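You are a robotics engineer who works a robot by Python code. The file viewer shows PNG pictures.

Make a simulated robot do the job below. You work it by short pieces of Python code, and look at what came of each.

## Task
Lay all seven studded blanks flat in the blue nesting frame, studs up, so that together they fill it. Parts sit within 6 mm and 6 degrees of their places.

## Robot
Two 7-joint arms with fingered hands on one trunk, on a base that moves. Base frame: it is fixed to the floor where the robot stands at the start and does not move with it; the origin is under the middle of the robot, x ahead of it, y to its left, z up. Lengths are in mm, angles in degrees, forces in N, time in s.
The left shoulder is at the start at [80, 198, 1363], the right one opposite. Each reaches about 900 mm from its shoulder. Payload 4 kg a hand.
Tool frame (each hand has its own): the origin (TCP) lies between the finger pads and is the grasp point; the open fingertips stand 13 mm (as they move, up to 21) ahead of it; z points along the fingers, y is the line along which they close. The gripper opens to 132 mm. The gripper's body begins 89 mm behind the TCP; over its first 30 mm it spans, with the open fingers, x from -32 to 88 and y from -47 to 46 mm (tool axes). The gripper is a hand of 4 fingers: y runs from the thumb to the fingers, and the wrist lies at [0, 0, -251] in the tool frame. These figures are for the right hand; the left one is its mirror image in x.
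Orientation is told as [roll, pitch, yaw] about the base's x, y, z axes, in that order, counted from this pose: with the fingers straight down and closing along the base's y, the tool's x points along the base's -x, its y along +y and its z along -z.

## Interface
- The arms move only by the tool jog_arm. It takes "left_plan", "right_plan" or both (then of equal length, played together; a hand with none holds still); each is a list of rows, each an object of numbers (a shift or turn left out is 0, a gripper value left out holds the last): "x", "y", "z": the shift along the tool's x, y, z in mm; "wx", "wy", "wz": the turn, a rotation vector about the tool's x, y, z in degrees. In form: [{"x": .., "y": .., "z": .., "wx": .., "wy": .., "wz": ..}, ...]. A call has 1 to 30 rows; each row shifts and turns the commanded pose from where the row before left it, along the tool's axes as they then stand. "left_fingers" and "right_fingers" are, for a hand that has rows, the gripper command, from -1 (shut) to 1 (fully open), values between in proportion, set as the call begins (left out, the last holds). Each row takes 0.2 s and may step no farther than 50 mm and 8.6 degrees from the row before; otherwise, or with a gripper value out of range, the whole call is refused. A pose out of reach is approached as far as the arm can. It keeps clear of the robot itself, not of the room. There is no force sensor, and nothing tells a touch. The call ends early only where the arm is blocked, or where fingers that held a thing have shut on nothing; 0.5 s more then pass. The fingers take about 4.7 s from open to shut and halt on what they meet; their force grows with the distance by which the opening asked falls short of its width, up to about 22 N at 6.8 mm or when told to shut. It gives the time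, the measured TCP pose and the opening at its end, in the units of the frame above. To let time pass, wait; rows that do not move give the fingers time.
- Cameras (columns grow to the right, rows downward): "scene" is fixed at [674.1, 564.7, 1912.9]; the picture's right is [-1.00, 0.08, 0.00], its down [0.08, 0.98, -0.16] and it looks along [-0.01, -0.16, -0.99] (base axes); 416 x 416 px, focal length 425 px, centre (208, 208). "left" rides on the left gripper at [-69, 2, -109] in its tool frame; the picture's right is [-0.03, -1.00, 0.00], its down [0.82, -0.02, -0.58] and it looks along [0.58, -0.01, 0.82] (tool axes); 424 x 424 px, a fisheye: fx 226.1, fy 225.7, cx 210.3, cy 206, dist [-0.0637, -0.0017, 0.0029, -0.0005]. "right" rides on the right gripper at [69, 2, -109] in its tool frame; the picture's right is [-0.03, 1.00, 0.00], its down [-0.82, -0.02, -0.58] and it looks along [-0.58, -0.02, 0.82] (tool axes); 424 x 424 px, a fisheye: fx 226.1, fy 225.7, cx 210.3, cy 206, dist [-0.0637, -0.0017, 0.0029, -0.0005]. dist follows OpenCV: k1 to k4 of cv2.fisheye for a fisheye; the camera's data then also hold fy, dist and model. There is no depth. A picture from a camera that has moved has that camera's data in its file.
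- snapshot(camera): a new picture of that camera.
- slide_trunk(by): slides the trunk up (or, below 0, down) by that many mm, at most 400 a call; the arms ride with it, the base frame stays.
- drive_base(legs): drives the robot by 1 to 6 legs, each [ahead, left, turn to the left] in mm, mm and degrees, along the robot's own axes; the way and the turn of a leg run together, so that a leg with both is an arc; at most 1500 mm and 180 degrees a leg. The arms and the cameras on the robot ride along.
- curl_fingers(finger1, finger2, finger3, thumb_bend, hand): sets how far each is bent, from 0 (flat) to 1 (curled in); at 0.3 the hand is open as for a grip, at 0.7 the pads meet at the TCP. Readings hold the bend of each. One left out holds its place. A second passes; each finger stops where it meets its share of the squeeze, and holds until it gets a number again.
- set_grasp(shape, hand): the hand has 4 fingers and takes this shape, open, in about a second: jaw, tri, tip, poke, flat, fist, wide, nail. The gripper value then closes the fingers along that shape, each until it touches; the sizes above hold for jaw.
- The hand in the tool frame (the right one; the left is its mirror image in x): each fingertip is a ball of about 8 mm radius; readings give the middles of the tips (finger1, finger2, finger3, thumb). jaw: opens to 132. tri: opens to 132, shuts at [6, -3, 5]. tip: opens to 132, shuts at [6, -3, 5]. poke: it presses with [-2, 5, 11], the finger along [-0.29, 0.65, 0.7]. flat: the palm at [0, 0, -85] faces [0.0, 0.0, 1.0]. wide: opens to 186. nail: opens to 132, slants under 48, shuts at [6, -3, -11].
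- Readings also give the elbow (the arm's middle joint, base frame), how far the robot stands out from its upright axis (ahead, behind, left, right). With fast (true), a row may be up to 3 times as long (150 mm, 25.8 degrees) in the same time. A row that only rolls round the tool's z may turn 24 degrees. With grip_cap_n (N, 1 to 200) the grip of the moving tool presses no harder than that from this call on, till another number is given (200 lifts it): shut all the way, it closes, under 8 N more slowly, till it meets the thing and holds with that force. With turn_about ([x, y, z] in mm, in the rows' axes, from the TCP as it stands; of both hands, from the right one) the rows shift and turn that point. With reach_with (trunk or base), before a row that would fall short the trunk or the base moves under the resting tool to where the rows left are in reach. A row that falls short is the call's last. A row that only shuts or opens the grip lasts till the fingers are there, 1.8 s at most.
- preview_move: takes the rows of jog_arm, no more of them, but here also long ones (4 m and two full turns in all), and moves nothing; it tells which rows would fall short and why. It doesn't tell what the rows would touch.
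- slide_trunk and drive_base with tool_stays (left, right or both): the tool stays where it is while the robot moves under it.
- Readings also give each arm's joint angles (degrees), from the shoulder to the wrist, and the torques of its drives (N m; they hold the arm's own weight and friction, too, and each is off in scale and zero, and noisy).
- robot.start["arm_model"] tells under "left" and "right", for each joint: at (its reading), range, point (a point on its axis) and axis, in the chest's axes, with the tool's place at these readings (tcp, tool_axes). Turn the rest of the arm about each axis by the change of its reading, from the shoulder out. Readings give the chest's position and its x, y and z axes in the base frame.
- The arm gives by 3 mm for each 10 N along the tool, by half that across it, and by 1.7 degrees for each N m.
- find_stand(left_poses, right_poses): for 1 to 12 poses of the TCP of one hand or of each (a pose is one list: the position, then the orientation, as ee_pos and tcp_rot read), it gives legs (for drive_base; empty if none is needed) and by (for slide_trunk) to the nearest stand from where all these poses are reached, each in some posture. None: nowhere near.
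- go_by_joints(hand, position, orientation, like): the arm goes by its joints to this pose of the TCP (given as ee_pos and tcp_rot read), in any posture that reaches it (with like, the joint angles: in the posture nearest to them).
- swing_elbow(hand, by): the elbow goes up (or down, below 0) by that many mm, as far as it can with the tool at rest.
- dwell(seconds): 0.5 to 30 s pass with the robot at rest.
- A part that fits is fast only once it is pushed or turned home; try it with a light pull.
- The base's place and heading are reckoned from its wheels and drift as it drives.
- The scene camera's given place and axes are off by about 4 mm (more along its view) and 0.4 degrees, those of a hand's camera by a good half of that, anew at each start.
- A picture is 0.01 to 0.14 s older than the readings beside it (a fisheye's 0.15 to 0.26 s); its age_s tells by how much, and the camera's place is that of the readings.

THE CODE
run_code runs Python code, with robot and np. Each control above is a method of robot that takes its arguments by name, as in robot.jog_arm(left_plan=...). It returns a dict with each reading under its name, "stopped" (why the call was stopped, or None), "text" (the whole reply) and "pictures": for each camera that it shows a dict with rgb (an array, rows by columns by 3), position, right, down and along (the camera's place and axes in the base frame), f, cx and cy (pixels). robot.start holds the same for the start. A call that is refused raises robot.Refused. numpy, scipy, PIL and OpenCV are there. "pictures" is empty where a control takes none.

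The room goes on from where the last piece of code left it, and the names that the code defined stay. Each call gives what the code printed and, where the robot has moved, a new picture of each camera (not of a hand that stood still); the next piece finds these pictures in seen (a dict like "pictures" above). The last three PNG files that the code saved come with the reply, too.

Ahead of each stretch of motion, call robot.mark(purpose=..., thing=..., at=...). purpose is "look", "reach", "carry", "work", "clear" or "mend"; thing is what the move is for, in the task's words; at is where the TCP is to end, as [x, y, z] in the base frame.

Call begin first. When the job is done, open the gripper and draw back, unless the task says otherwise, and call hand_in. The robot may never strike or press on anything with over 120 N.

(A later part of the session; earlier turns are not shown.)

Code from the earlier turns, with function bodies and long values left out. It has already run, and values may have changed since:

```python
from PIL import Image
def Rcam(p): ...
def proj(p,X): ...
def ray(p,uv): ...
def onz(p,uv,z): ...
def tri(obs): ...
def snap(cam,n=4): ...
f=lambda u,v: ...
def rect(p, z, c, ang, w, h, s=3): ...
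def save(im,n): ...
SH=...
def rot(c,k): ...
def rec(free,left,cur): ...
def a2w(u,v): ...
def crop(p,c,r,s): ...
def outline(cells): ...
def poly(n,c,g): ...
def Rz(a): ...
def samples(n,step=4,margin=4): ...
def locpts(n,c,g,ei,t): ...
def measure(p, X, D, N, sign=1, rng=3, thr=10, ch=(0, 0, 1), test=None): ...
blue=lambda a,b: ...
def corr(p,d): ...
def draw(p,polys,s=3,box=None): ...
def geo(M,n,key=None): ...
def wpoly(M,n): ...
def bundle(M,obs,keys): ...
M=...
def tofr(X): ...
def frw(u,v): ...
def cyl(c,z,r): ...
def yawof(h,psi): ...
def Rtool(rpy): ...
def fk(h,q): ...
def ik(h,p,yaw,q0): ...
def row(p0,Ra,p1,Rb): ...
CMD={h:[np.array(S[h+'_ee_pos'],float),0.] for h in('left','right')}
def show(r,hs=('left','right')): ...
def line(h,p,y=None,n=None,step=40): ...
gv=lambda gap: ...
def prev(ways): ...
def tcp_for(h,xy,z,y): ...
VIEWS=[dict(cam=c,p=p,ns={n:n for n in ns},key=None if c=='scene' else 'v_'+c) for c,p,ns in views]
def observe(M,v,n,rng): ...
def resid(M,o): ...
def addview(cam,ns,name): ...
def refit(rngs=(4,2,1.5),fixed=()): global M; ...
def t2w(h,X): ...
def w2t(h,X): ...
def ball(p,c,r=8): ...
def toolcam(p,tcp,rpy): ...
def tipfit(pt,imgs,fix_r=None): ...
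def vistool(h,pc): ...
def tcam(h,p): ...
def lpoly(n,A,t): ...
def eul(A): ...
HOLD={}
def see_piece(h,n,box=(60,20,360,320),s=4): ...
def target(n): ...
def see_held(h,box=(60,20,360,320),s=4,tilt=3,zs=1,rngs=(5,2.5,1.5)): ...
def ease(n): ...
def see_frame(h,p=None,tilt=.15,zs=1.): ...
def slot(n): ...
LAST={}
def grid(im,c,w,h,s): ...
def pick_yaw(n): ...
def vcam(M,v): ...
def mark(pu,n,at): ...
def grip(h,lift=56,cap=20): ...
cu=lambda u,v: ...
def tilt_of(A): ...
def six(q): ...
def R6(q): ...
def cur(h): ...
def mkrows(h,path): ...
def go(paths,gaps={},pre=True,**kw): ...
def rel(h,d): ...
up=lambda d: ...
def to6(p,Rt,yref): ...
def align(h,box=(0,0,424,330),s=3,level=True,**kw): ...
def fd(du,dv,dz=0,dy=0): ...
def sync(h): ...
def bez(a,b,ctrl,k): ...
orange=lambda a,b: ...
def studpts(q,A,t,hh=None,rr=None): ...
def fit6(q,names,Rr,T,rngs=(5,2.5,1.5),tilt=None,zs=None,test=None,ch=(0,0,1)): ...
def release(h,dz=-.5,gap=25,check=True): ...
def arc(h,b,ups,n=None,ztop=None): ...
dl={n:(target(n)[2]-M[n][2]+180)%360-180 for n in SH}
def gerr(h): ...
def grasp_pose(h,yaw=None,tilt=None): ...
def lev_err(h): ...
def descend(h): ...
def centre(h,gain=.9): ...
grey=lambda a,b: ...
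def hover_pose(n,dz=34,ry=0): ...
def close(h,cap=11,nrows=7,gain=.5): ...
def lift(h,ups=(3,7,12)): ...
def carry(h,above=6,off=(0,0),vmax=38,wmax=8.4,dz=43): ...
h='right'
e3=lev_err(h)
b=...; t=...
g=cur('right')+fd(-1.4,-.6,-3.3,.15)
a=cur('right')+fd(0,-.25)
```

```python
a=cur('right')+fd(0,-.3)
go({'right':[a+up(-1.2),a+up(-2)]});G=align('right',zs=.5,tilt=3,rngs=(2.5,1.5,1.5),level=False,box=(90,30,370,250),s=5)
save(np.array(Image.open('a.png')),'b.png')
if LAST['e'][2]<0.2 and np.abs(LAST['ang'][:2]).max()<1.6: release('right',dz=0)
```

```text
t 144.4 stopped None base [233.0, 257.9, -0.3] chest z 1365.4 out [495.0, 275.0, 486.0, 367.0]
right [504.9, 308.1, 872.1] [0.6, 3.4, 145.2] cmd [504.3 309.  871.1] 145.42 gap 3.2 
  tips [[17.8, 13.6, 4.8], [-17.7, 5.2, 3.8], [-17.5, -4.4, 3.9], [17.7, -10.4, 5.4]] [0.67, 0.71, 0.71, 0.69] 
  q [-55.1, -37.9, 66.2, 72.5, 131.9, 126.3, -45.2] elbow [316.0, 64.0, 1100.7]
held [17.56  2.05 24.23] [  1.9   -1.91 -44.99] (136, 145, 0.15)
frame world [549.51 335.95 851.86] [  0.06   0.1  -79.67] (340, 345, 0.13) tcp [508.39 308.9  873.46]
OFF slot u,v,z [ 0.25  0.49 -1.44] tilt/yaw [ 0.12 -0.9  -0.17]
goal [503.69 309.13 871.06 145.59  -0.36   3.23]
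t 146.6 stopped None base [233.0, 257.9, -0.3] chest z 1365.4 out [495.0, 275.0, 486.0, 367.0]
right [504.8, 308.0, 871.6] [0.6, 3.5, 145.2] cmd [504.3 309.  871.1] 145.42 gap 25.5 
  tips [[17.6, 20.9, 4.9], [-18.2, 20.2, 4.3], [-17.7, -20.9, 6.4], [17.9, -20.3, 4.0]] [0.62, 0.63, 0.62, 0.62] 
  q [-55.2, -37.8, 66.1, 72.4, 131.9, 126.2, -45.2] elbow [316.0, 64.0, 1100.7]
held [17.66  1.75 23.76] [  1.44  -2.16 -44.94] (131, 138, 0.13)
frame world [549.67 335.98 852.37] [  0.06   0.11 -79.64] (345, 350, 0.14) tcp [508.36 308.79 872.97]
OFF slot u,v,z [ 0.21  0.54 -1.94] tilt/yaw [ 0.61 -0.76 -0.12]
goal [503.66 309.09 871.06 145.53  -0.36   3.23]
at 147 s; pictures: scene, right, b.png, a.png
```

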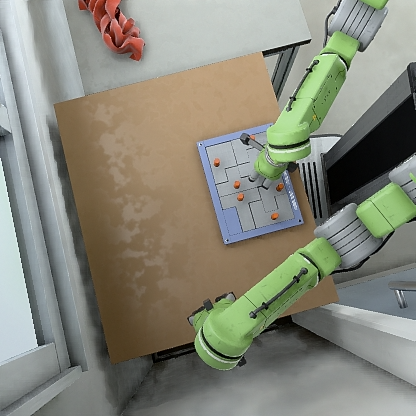

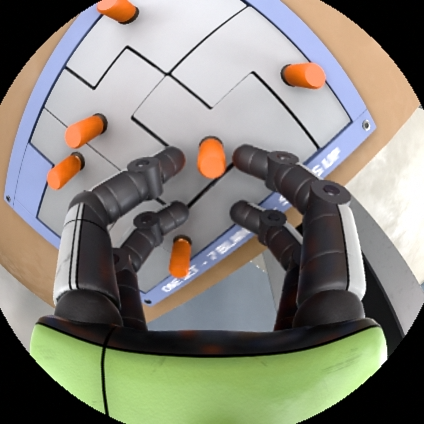

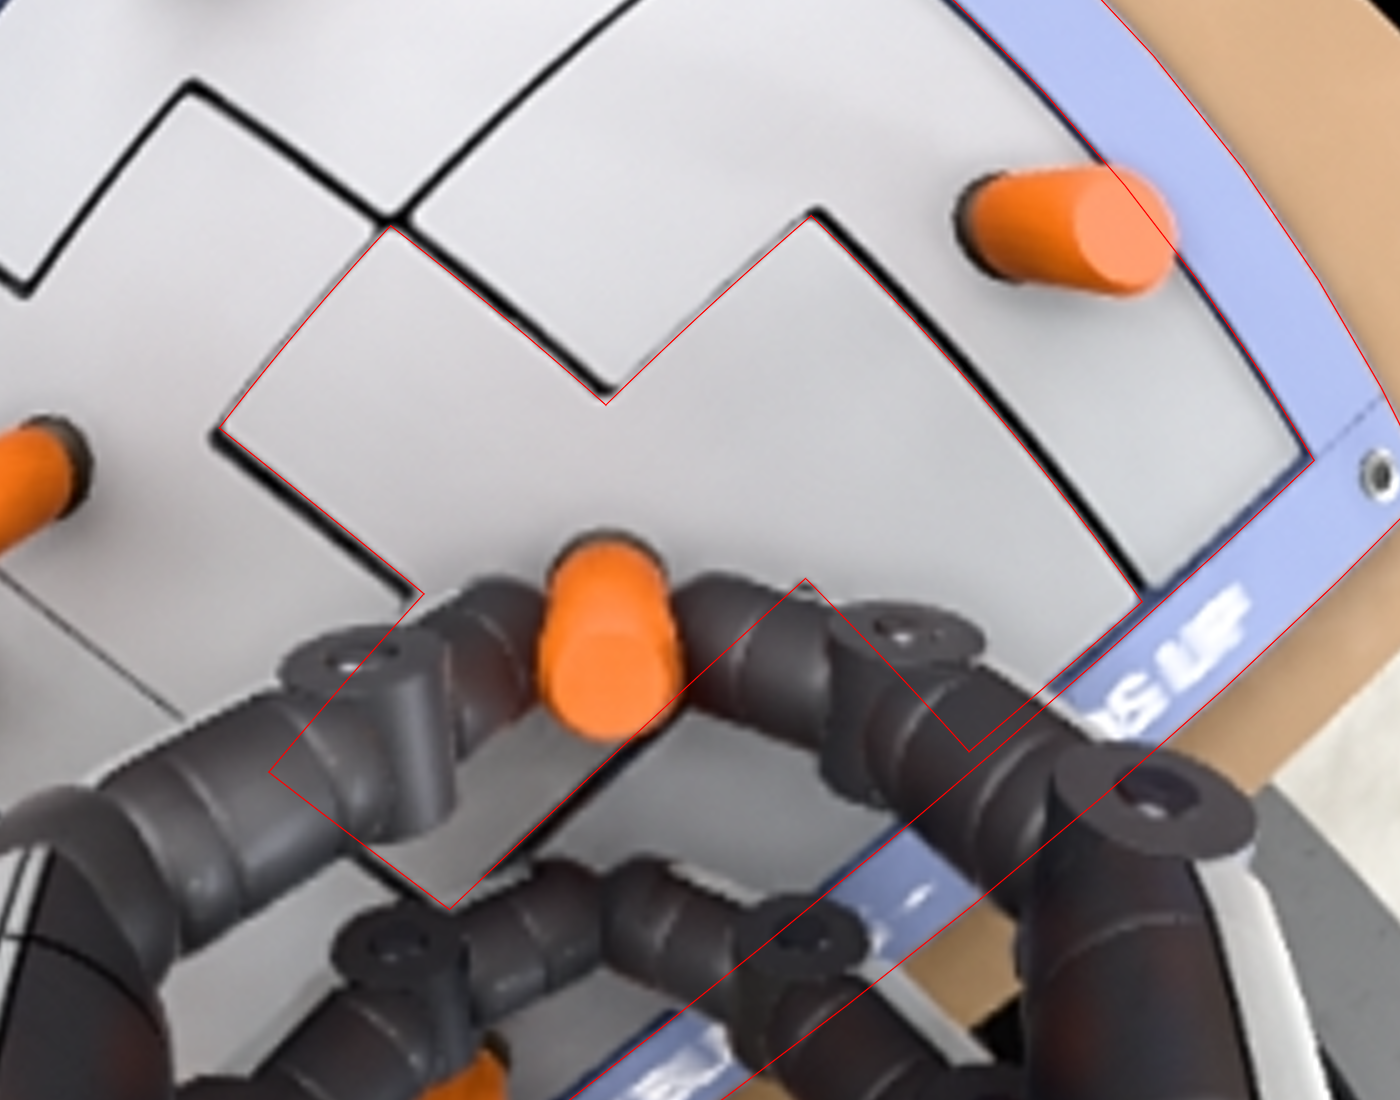

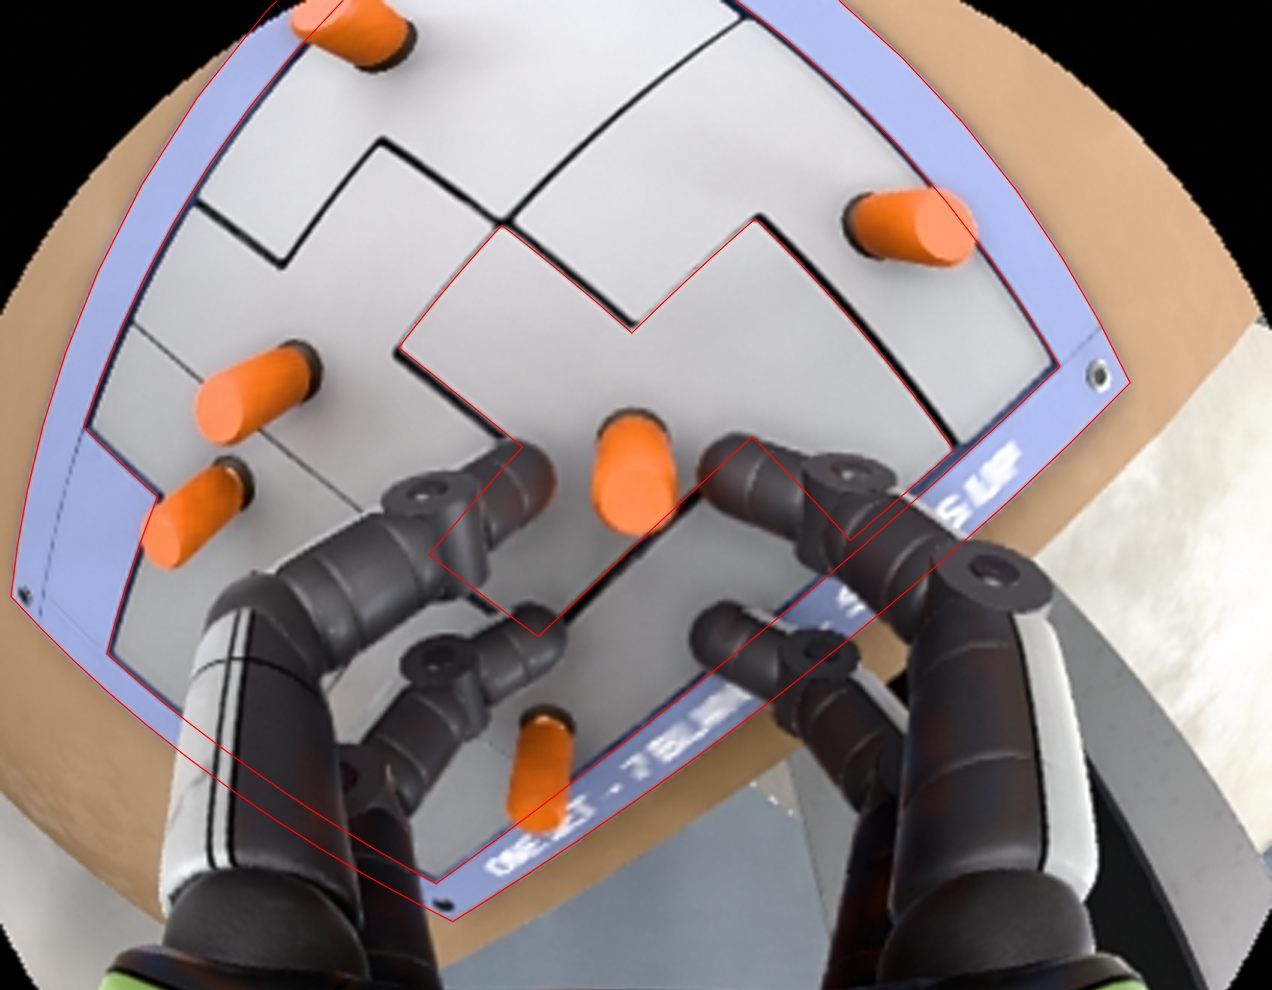

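```python
mark('clear','F',np.array([600,150,990]))
pr_=arc('right',[600,150,990,115,0,0],[10,27,48,68],n=12)
go({'right':pr_,'left':[cur('left')]*len(pr_)},{'right':132,'left':132})
pR=snap('right',5);pS=snap('scene',6)
B,u=see_frame('right',pR);q=tcam('right',pR)
# rectified views in the frame's own coordinates
qf=dict(q);qf['position']=B.T@(q['position']-u);qf['right'],qf['down'],qf['along']=(B.T@Rcam(q)).T
save(rect(qf,-1.7,(0,0),0,300,230,4.5),'a.png')
sv=dict(VIEWS[0]);sv['p']=pS;scn=vcam(M,sv)
save(rect(scn,M['zf'][0]-1.7,M['fr'][:2],M['fr'][2],300,230,4.5),'b.png')
ps=[]
for n in SH:
    Rs,ts=slot(n);A=B@Rs;t=u+B@(ts+[0,0,-1.7]);ps+=[cyl([0,0],z,7)@A.T+t for z in(0,30)]
    A2,t2,info=fit6(q,[n],A,t,rngs=(2,1.5),tilt=3,zs=2);print(n,(B.T@(t2-u)-ts).round(1),eul(B.T@A2@Rs.T).round(1),info)
save(draw(q,ps,5,(80,110,340,330)),'c.png')
```

```text
t 150.2 stopped None base [233.0, 257.9, -0.3] chest z 1359.1 out [517.0, 275.0, 486.0, 303.0]
right [601.6, 150.1, 992.9] [-0.1, 0.1, 115.0] cmd [600. 150. 990.] 115.0 gap 130.5 
  tips [[17.2, 74.4, 5.4], [-18.6, 73.5, 5.3], [-18.1, -73.9, 4.6], [17.0, -73.6, 5.9]] [0.3, 0.3, 0.3, 0.31] 
  q [-17.2, -49.1, 89.2, 75.4, 113.9, 155.1, -73.8] elbow [320.9, 59.2, 1145.9]
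left [662.8, 643.9, 949.6] [0.4, 5.3, 115.4] cmd [660. 645. 950.] -245.0 gap 132.3 
  tips [[-18.4, 74.0, 6.1], [17.7, 74.8, 5.9], [17.3, -74.2, 6.3], [-17.6, -73.8, 4.7]] [0.3, 0.3, 0.3, 0.3] 
  q [31.6, -15.3, 63.6, 65.1, 68.6, -151.3, -121.3] elbow [403.0, 509.9, 1110.8]
frame world [550.23 335.11 852.03] [ -0.01   0.08 -79.95] (453, 528, 0.23) tcp [603.   149.48 992.95]
T4 [-1.8 -1.  -1.5] [-0.9 -1.1  0.7] (74, 88, 0.26)
T5 [-4.7 -0.1 -4.5] [-0.1 -1.5 -0.1] (119, 135, 0.29)
N [-4.5 -0.2 -2.7] [ 1.2  0.9 -1.1] (109, 119, 0.19)
U [ 0.6 -1.7 -1.7] [ 0.4 -2.1  0.5] (69, 72, 0.17)
P [-3.2  0.3 -4.1] [ 0.3 -1.7 -0.5] (114, 136, 0.26)
F [-0.5  1.2 -1.7] [ 1.6 -1.7 -0.7] (125, 136, 0.26)
L [-1.2 -0.7 -3.5] [ 0.9 -1.8  0.3] (104, 108, 0.16)
at 150 s; pictures: scene, right, left, a.png, b.png, c.png
```

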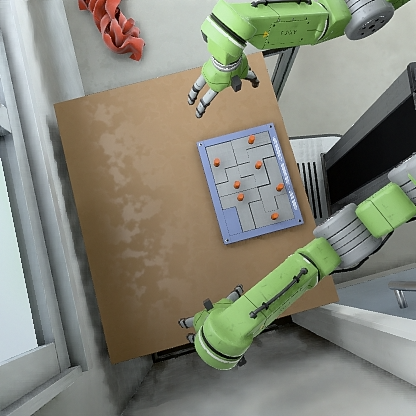

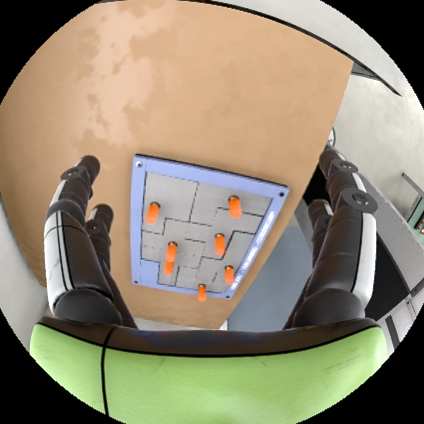

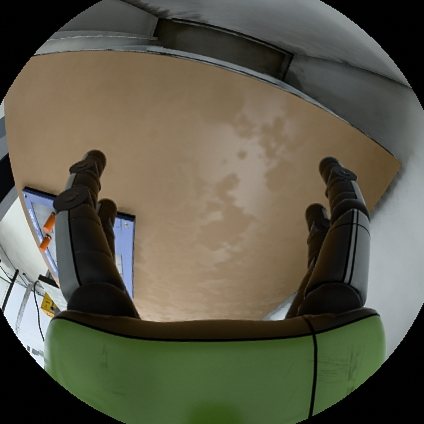

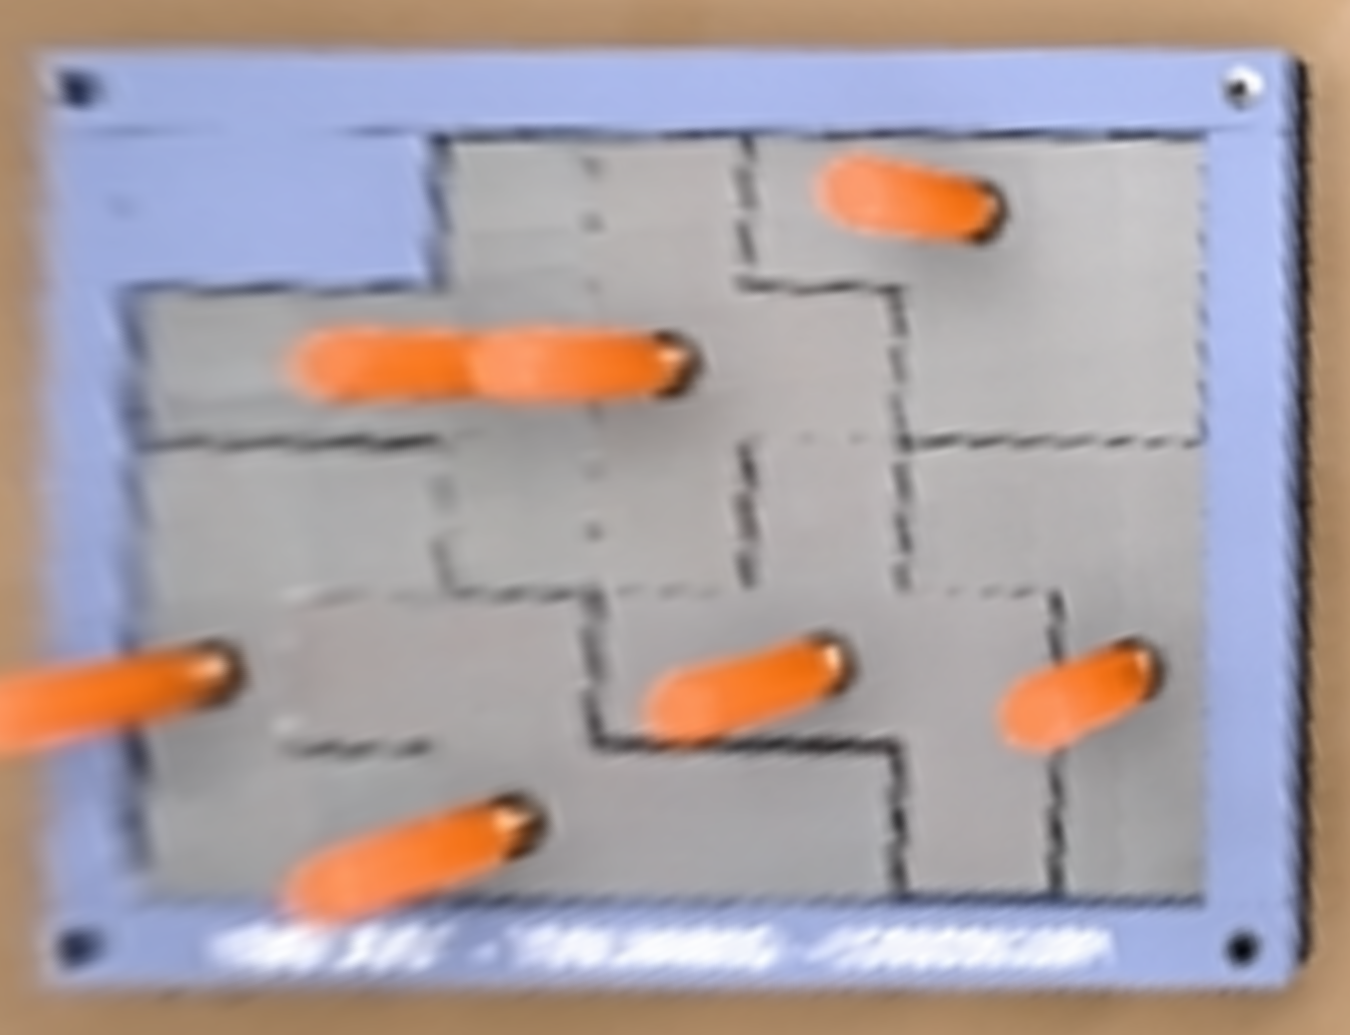

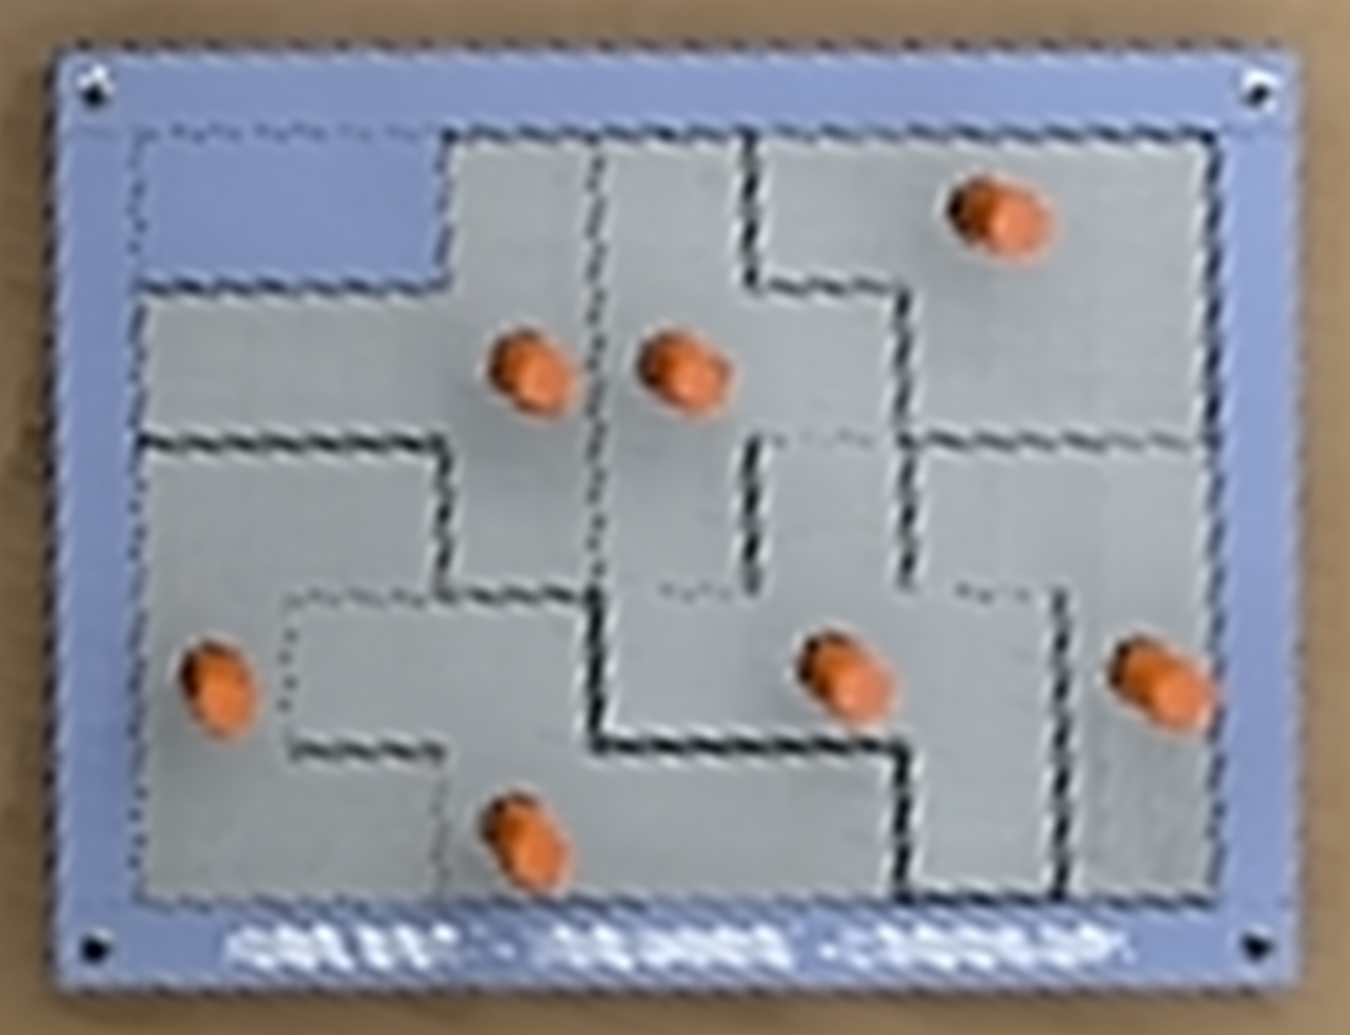

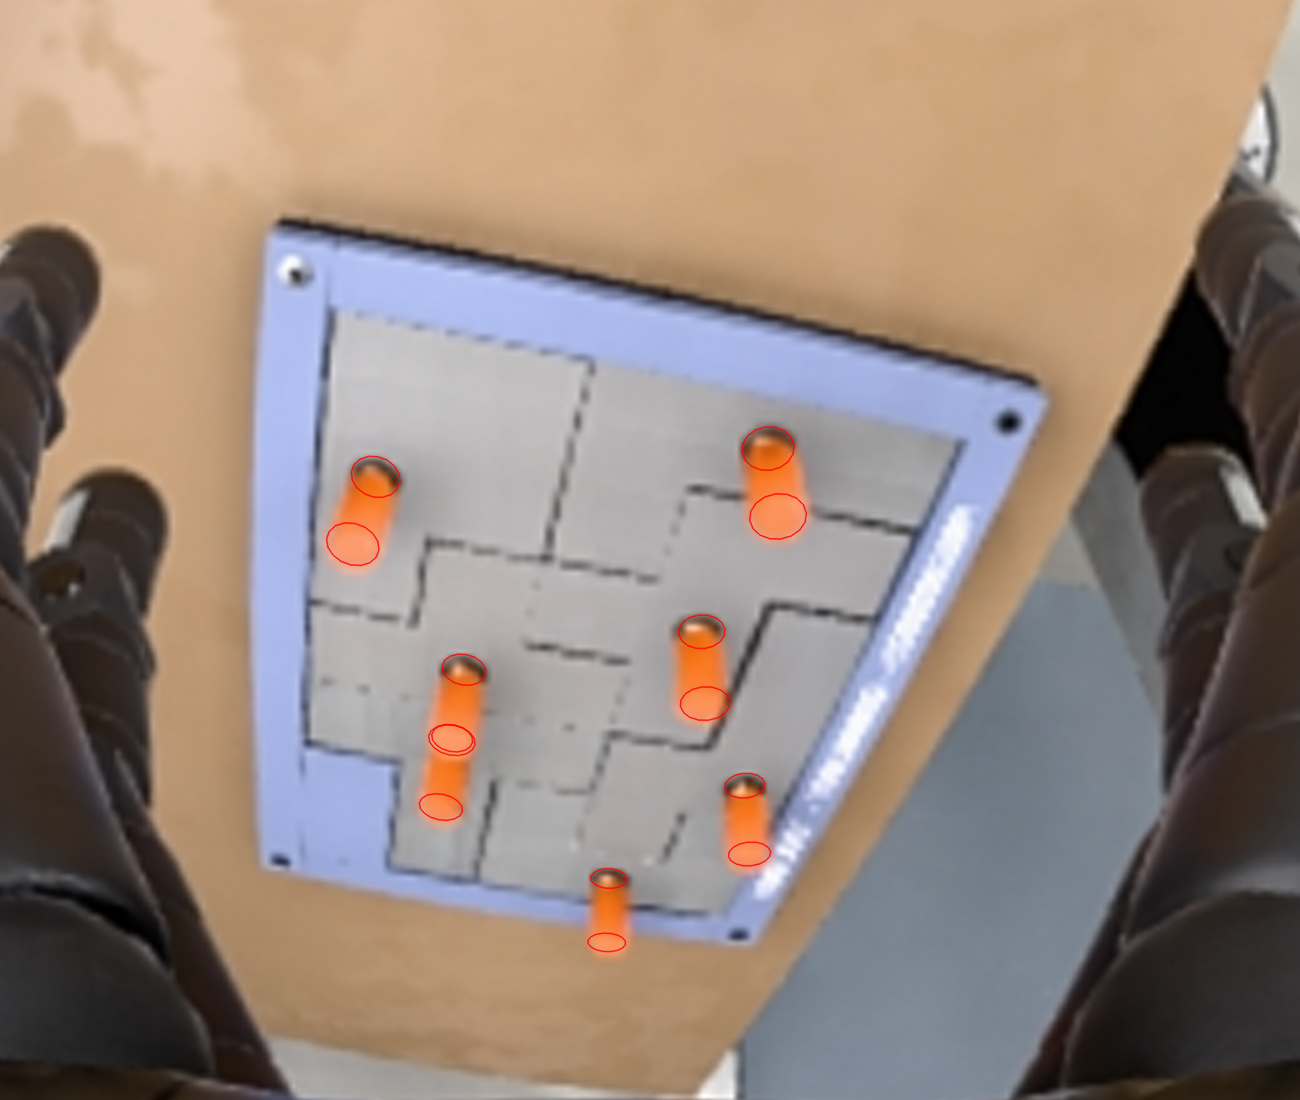

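Request:
hand_in()

```text
Handed in.
```

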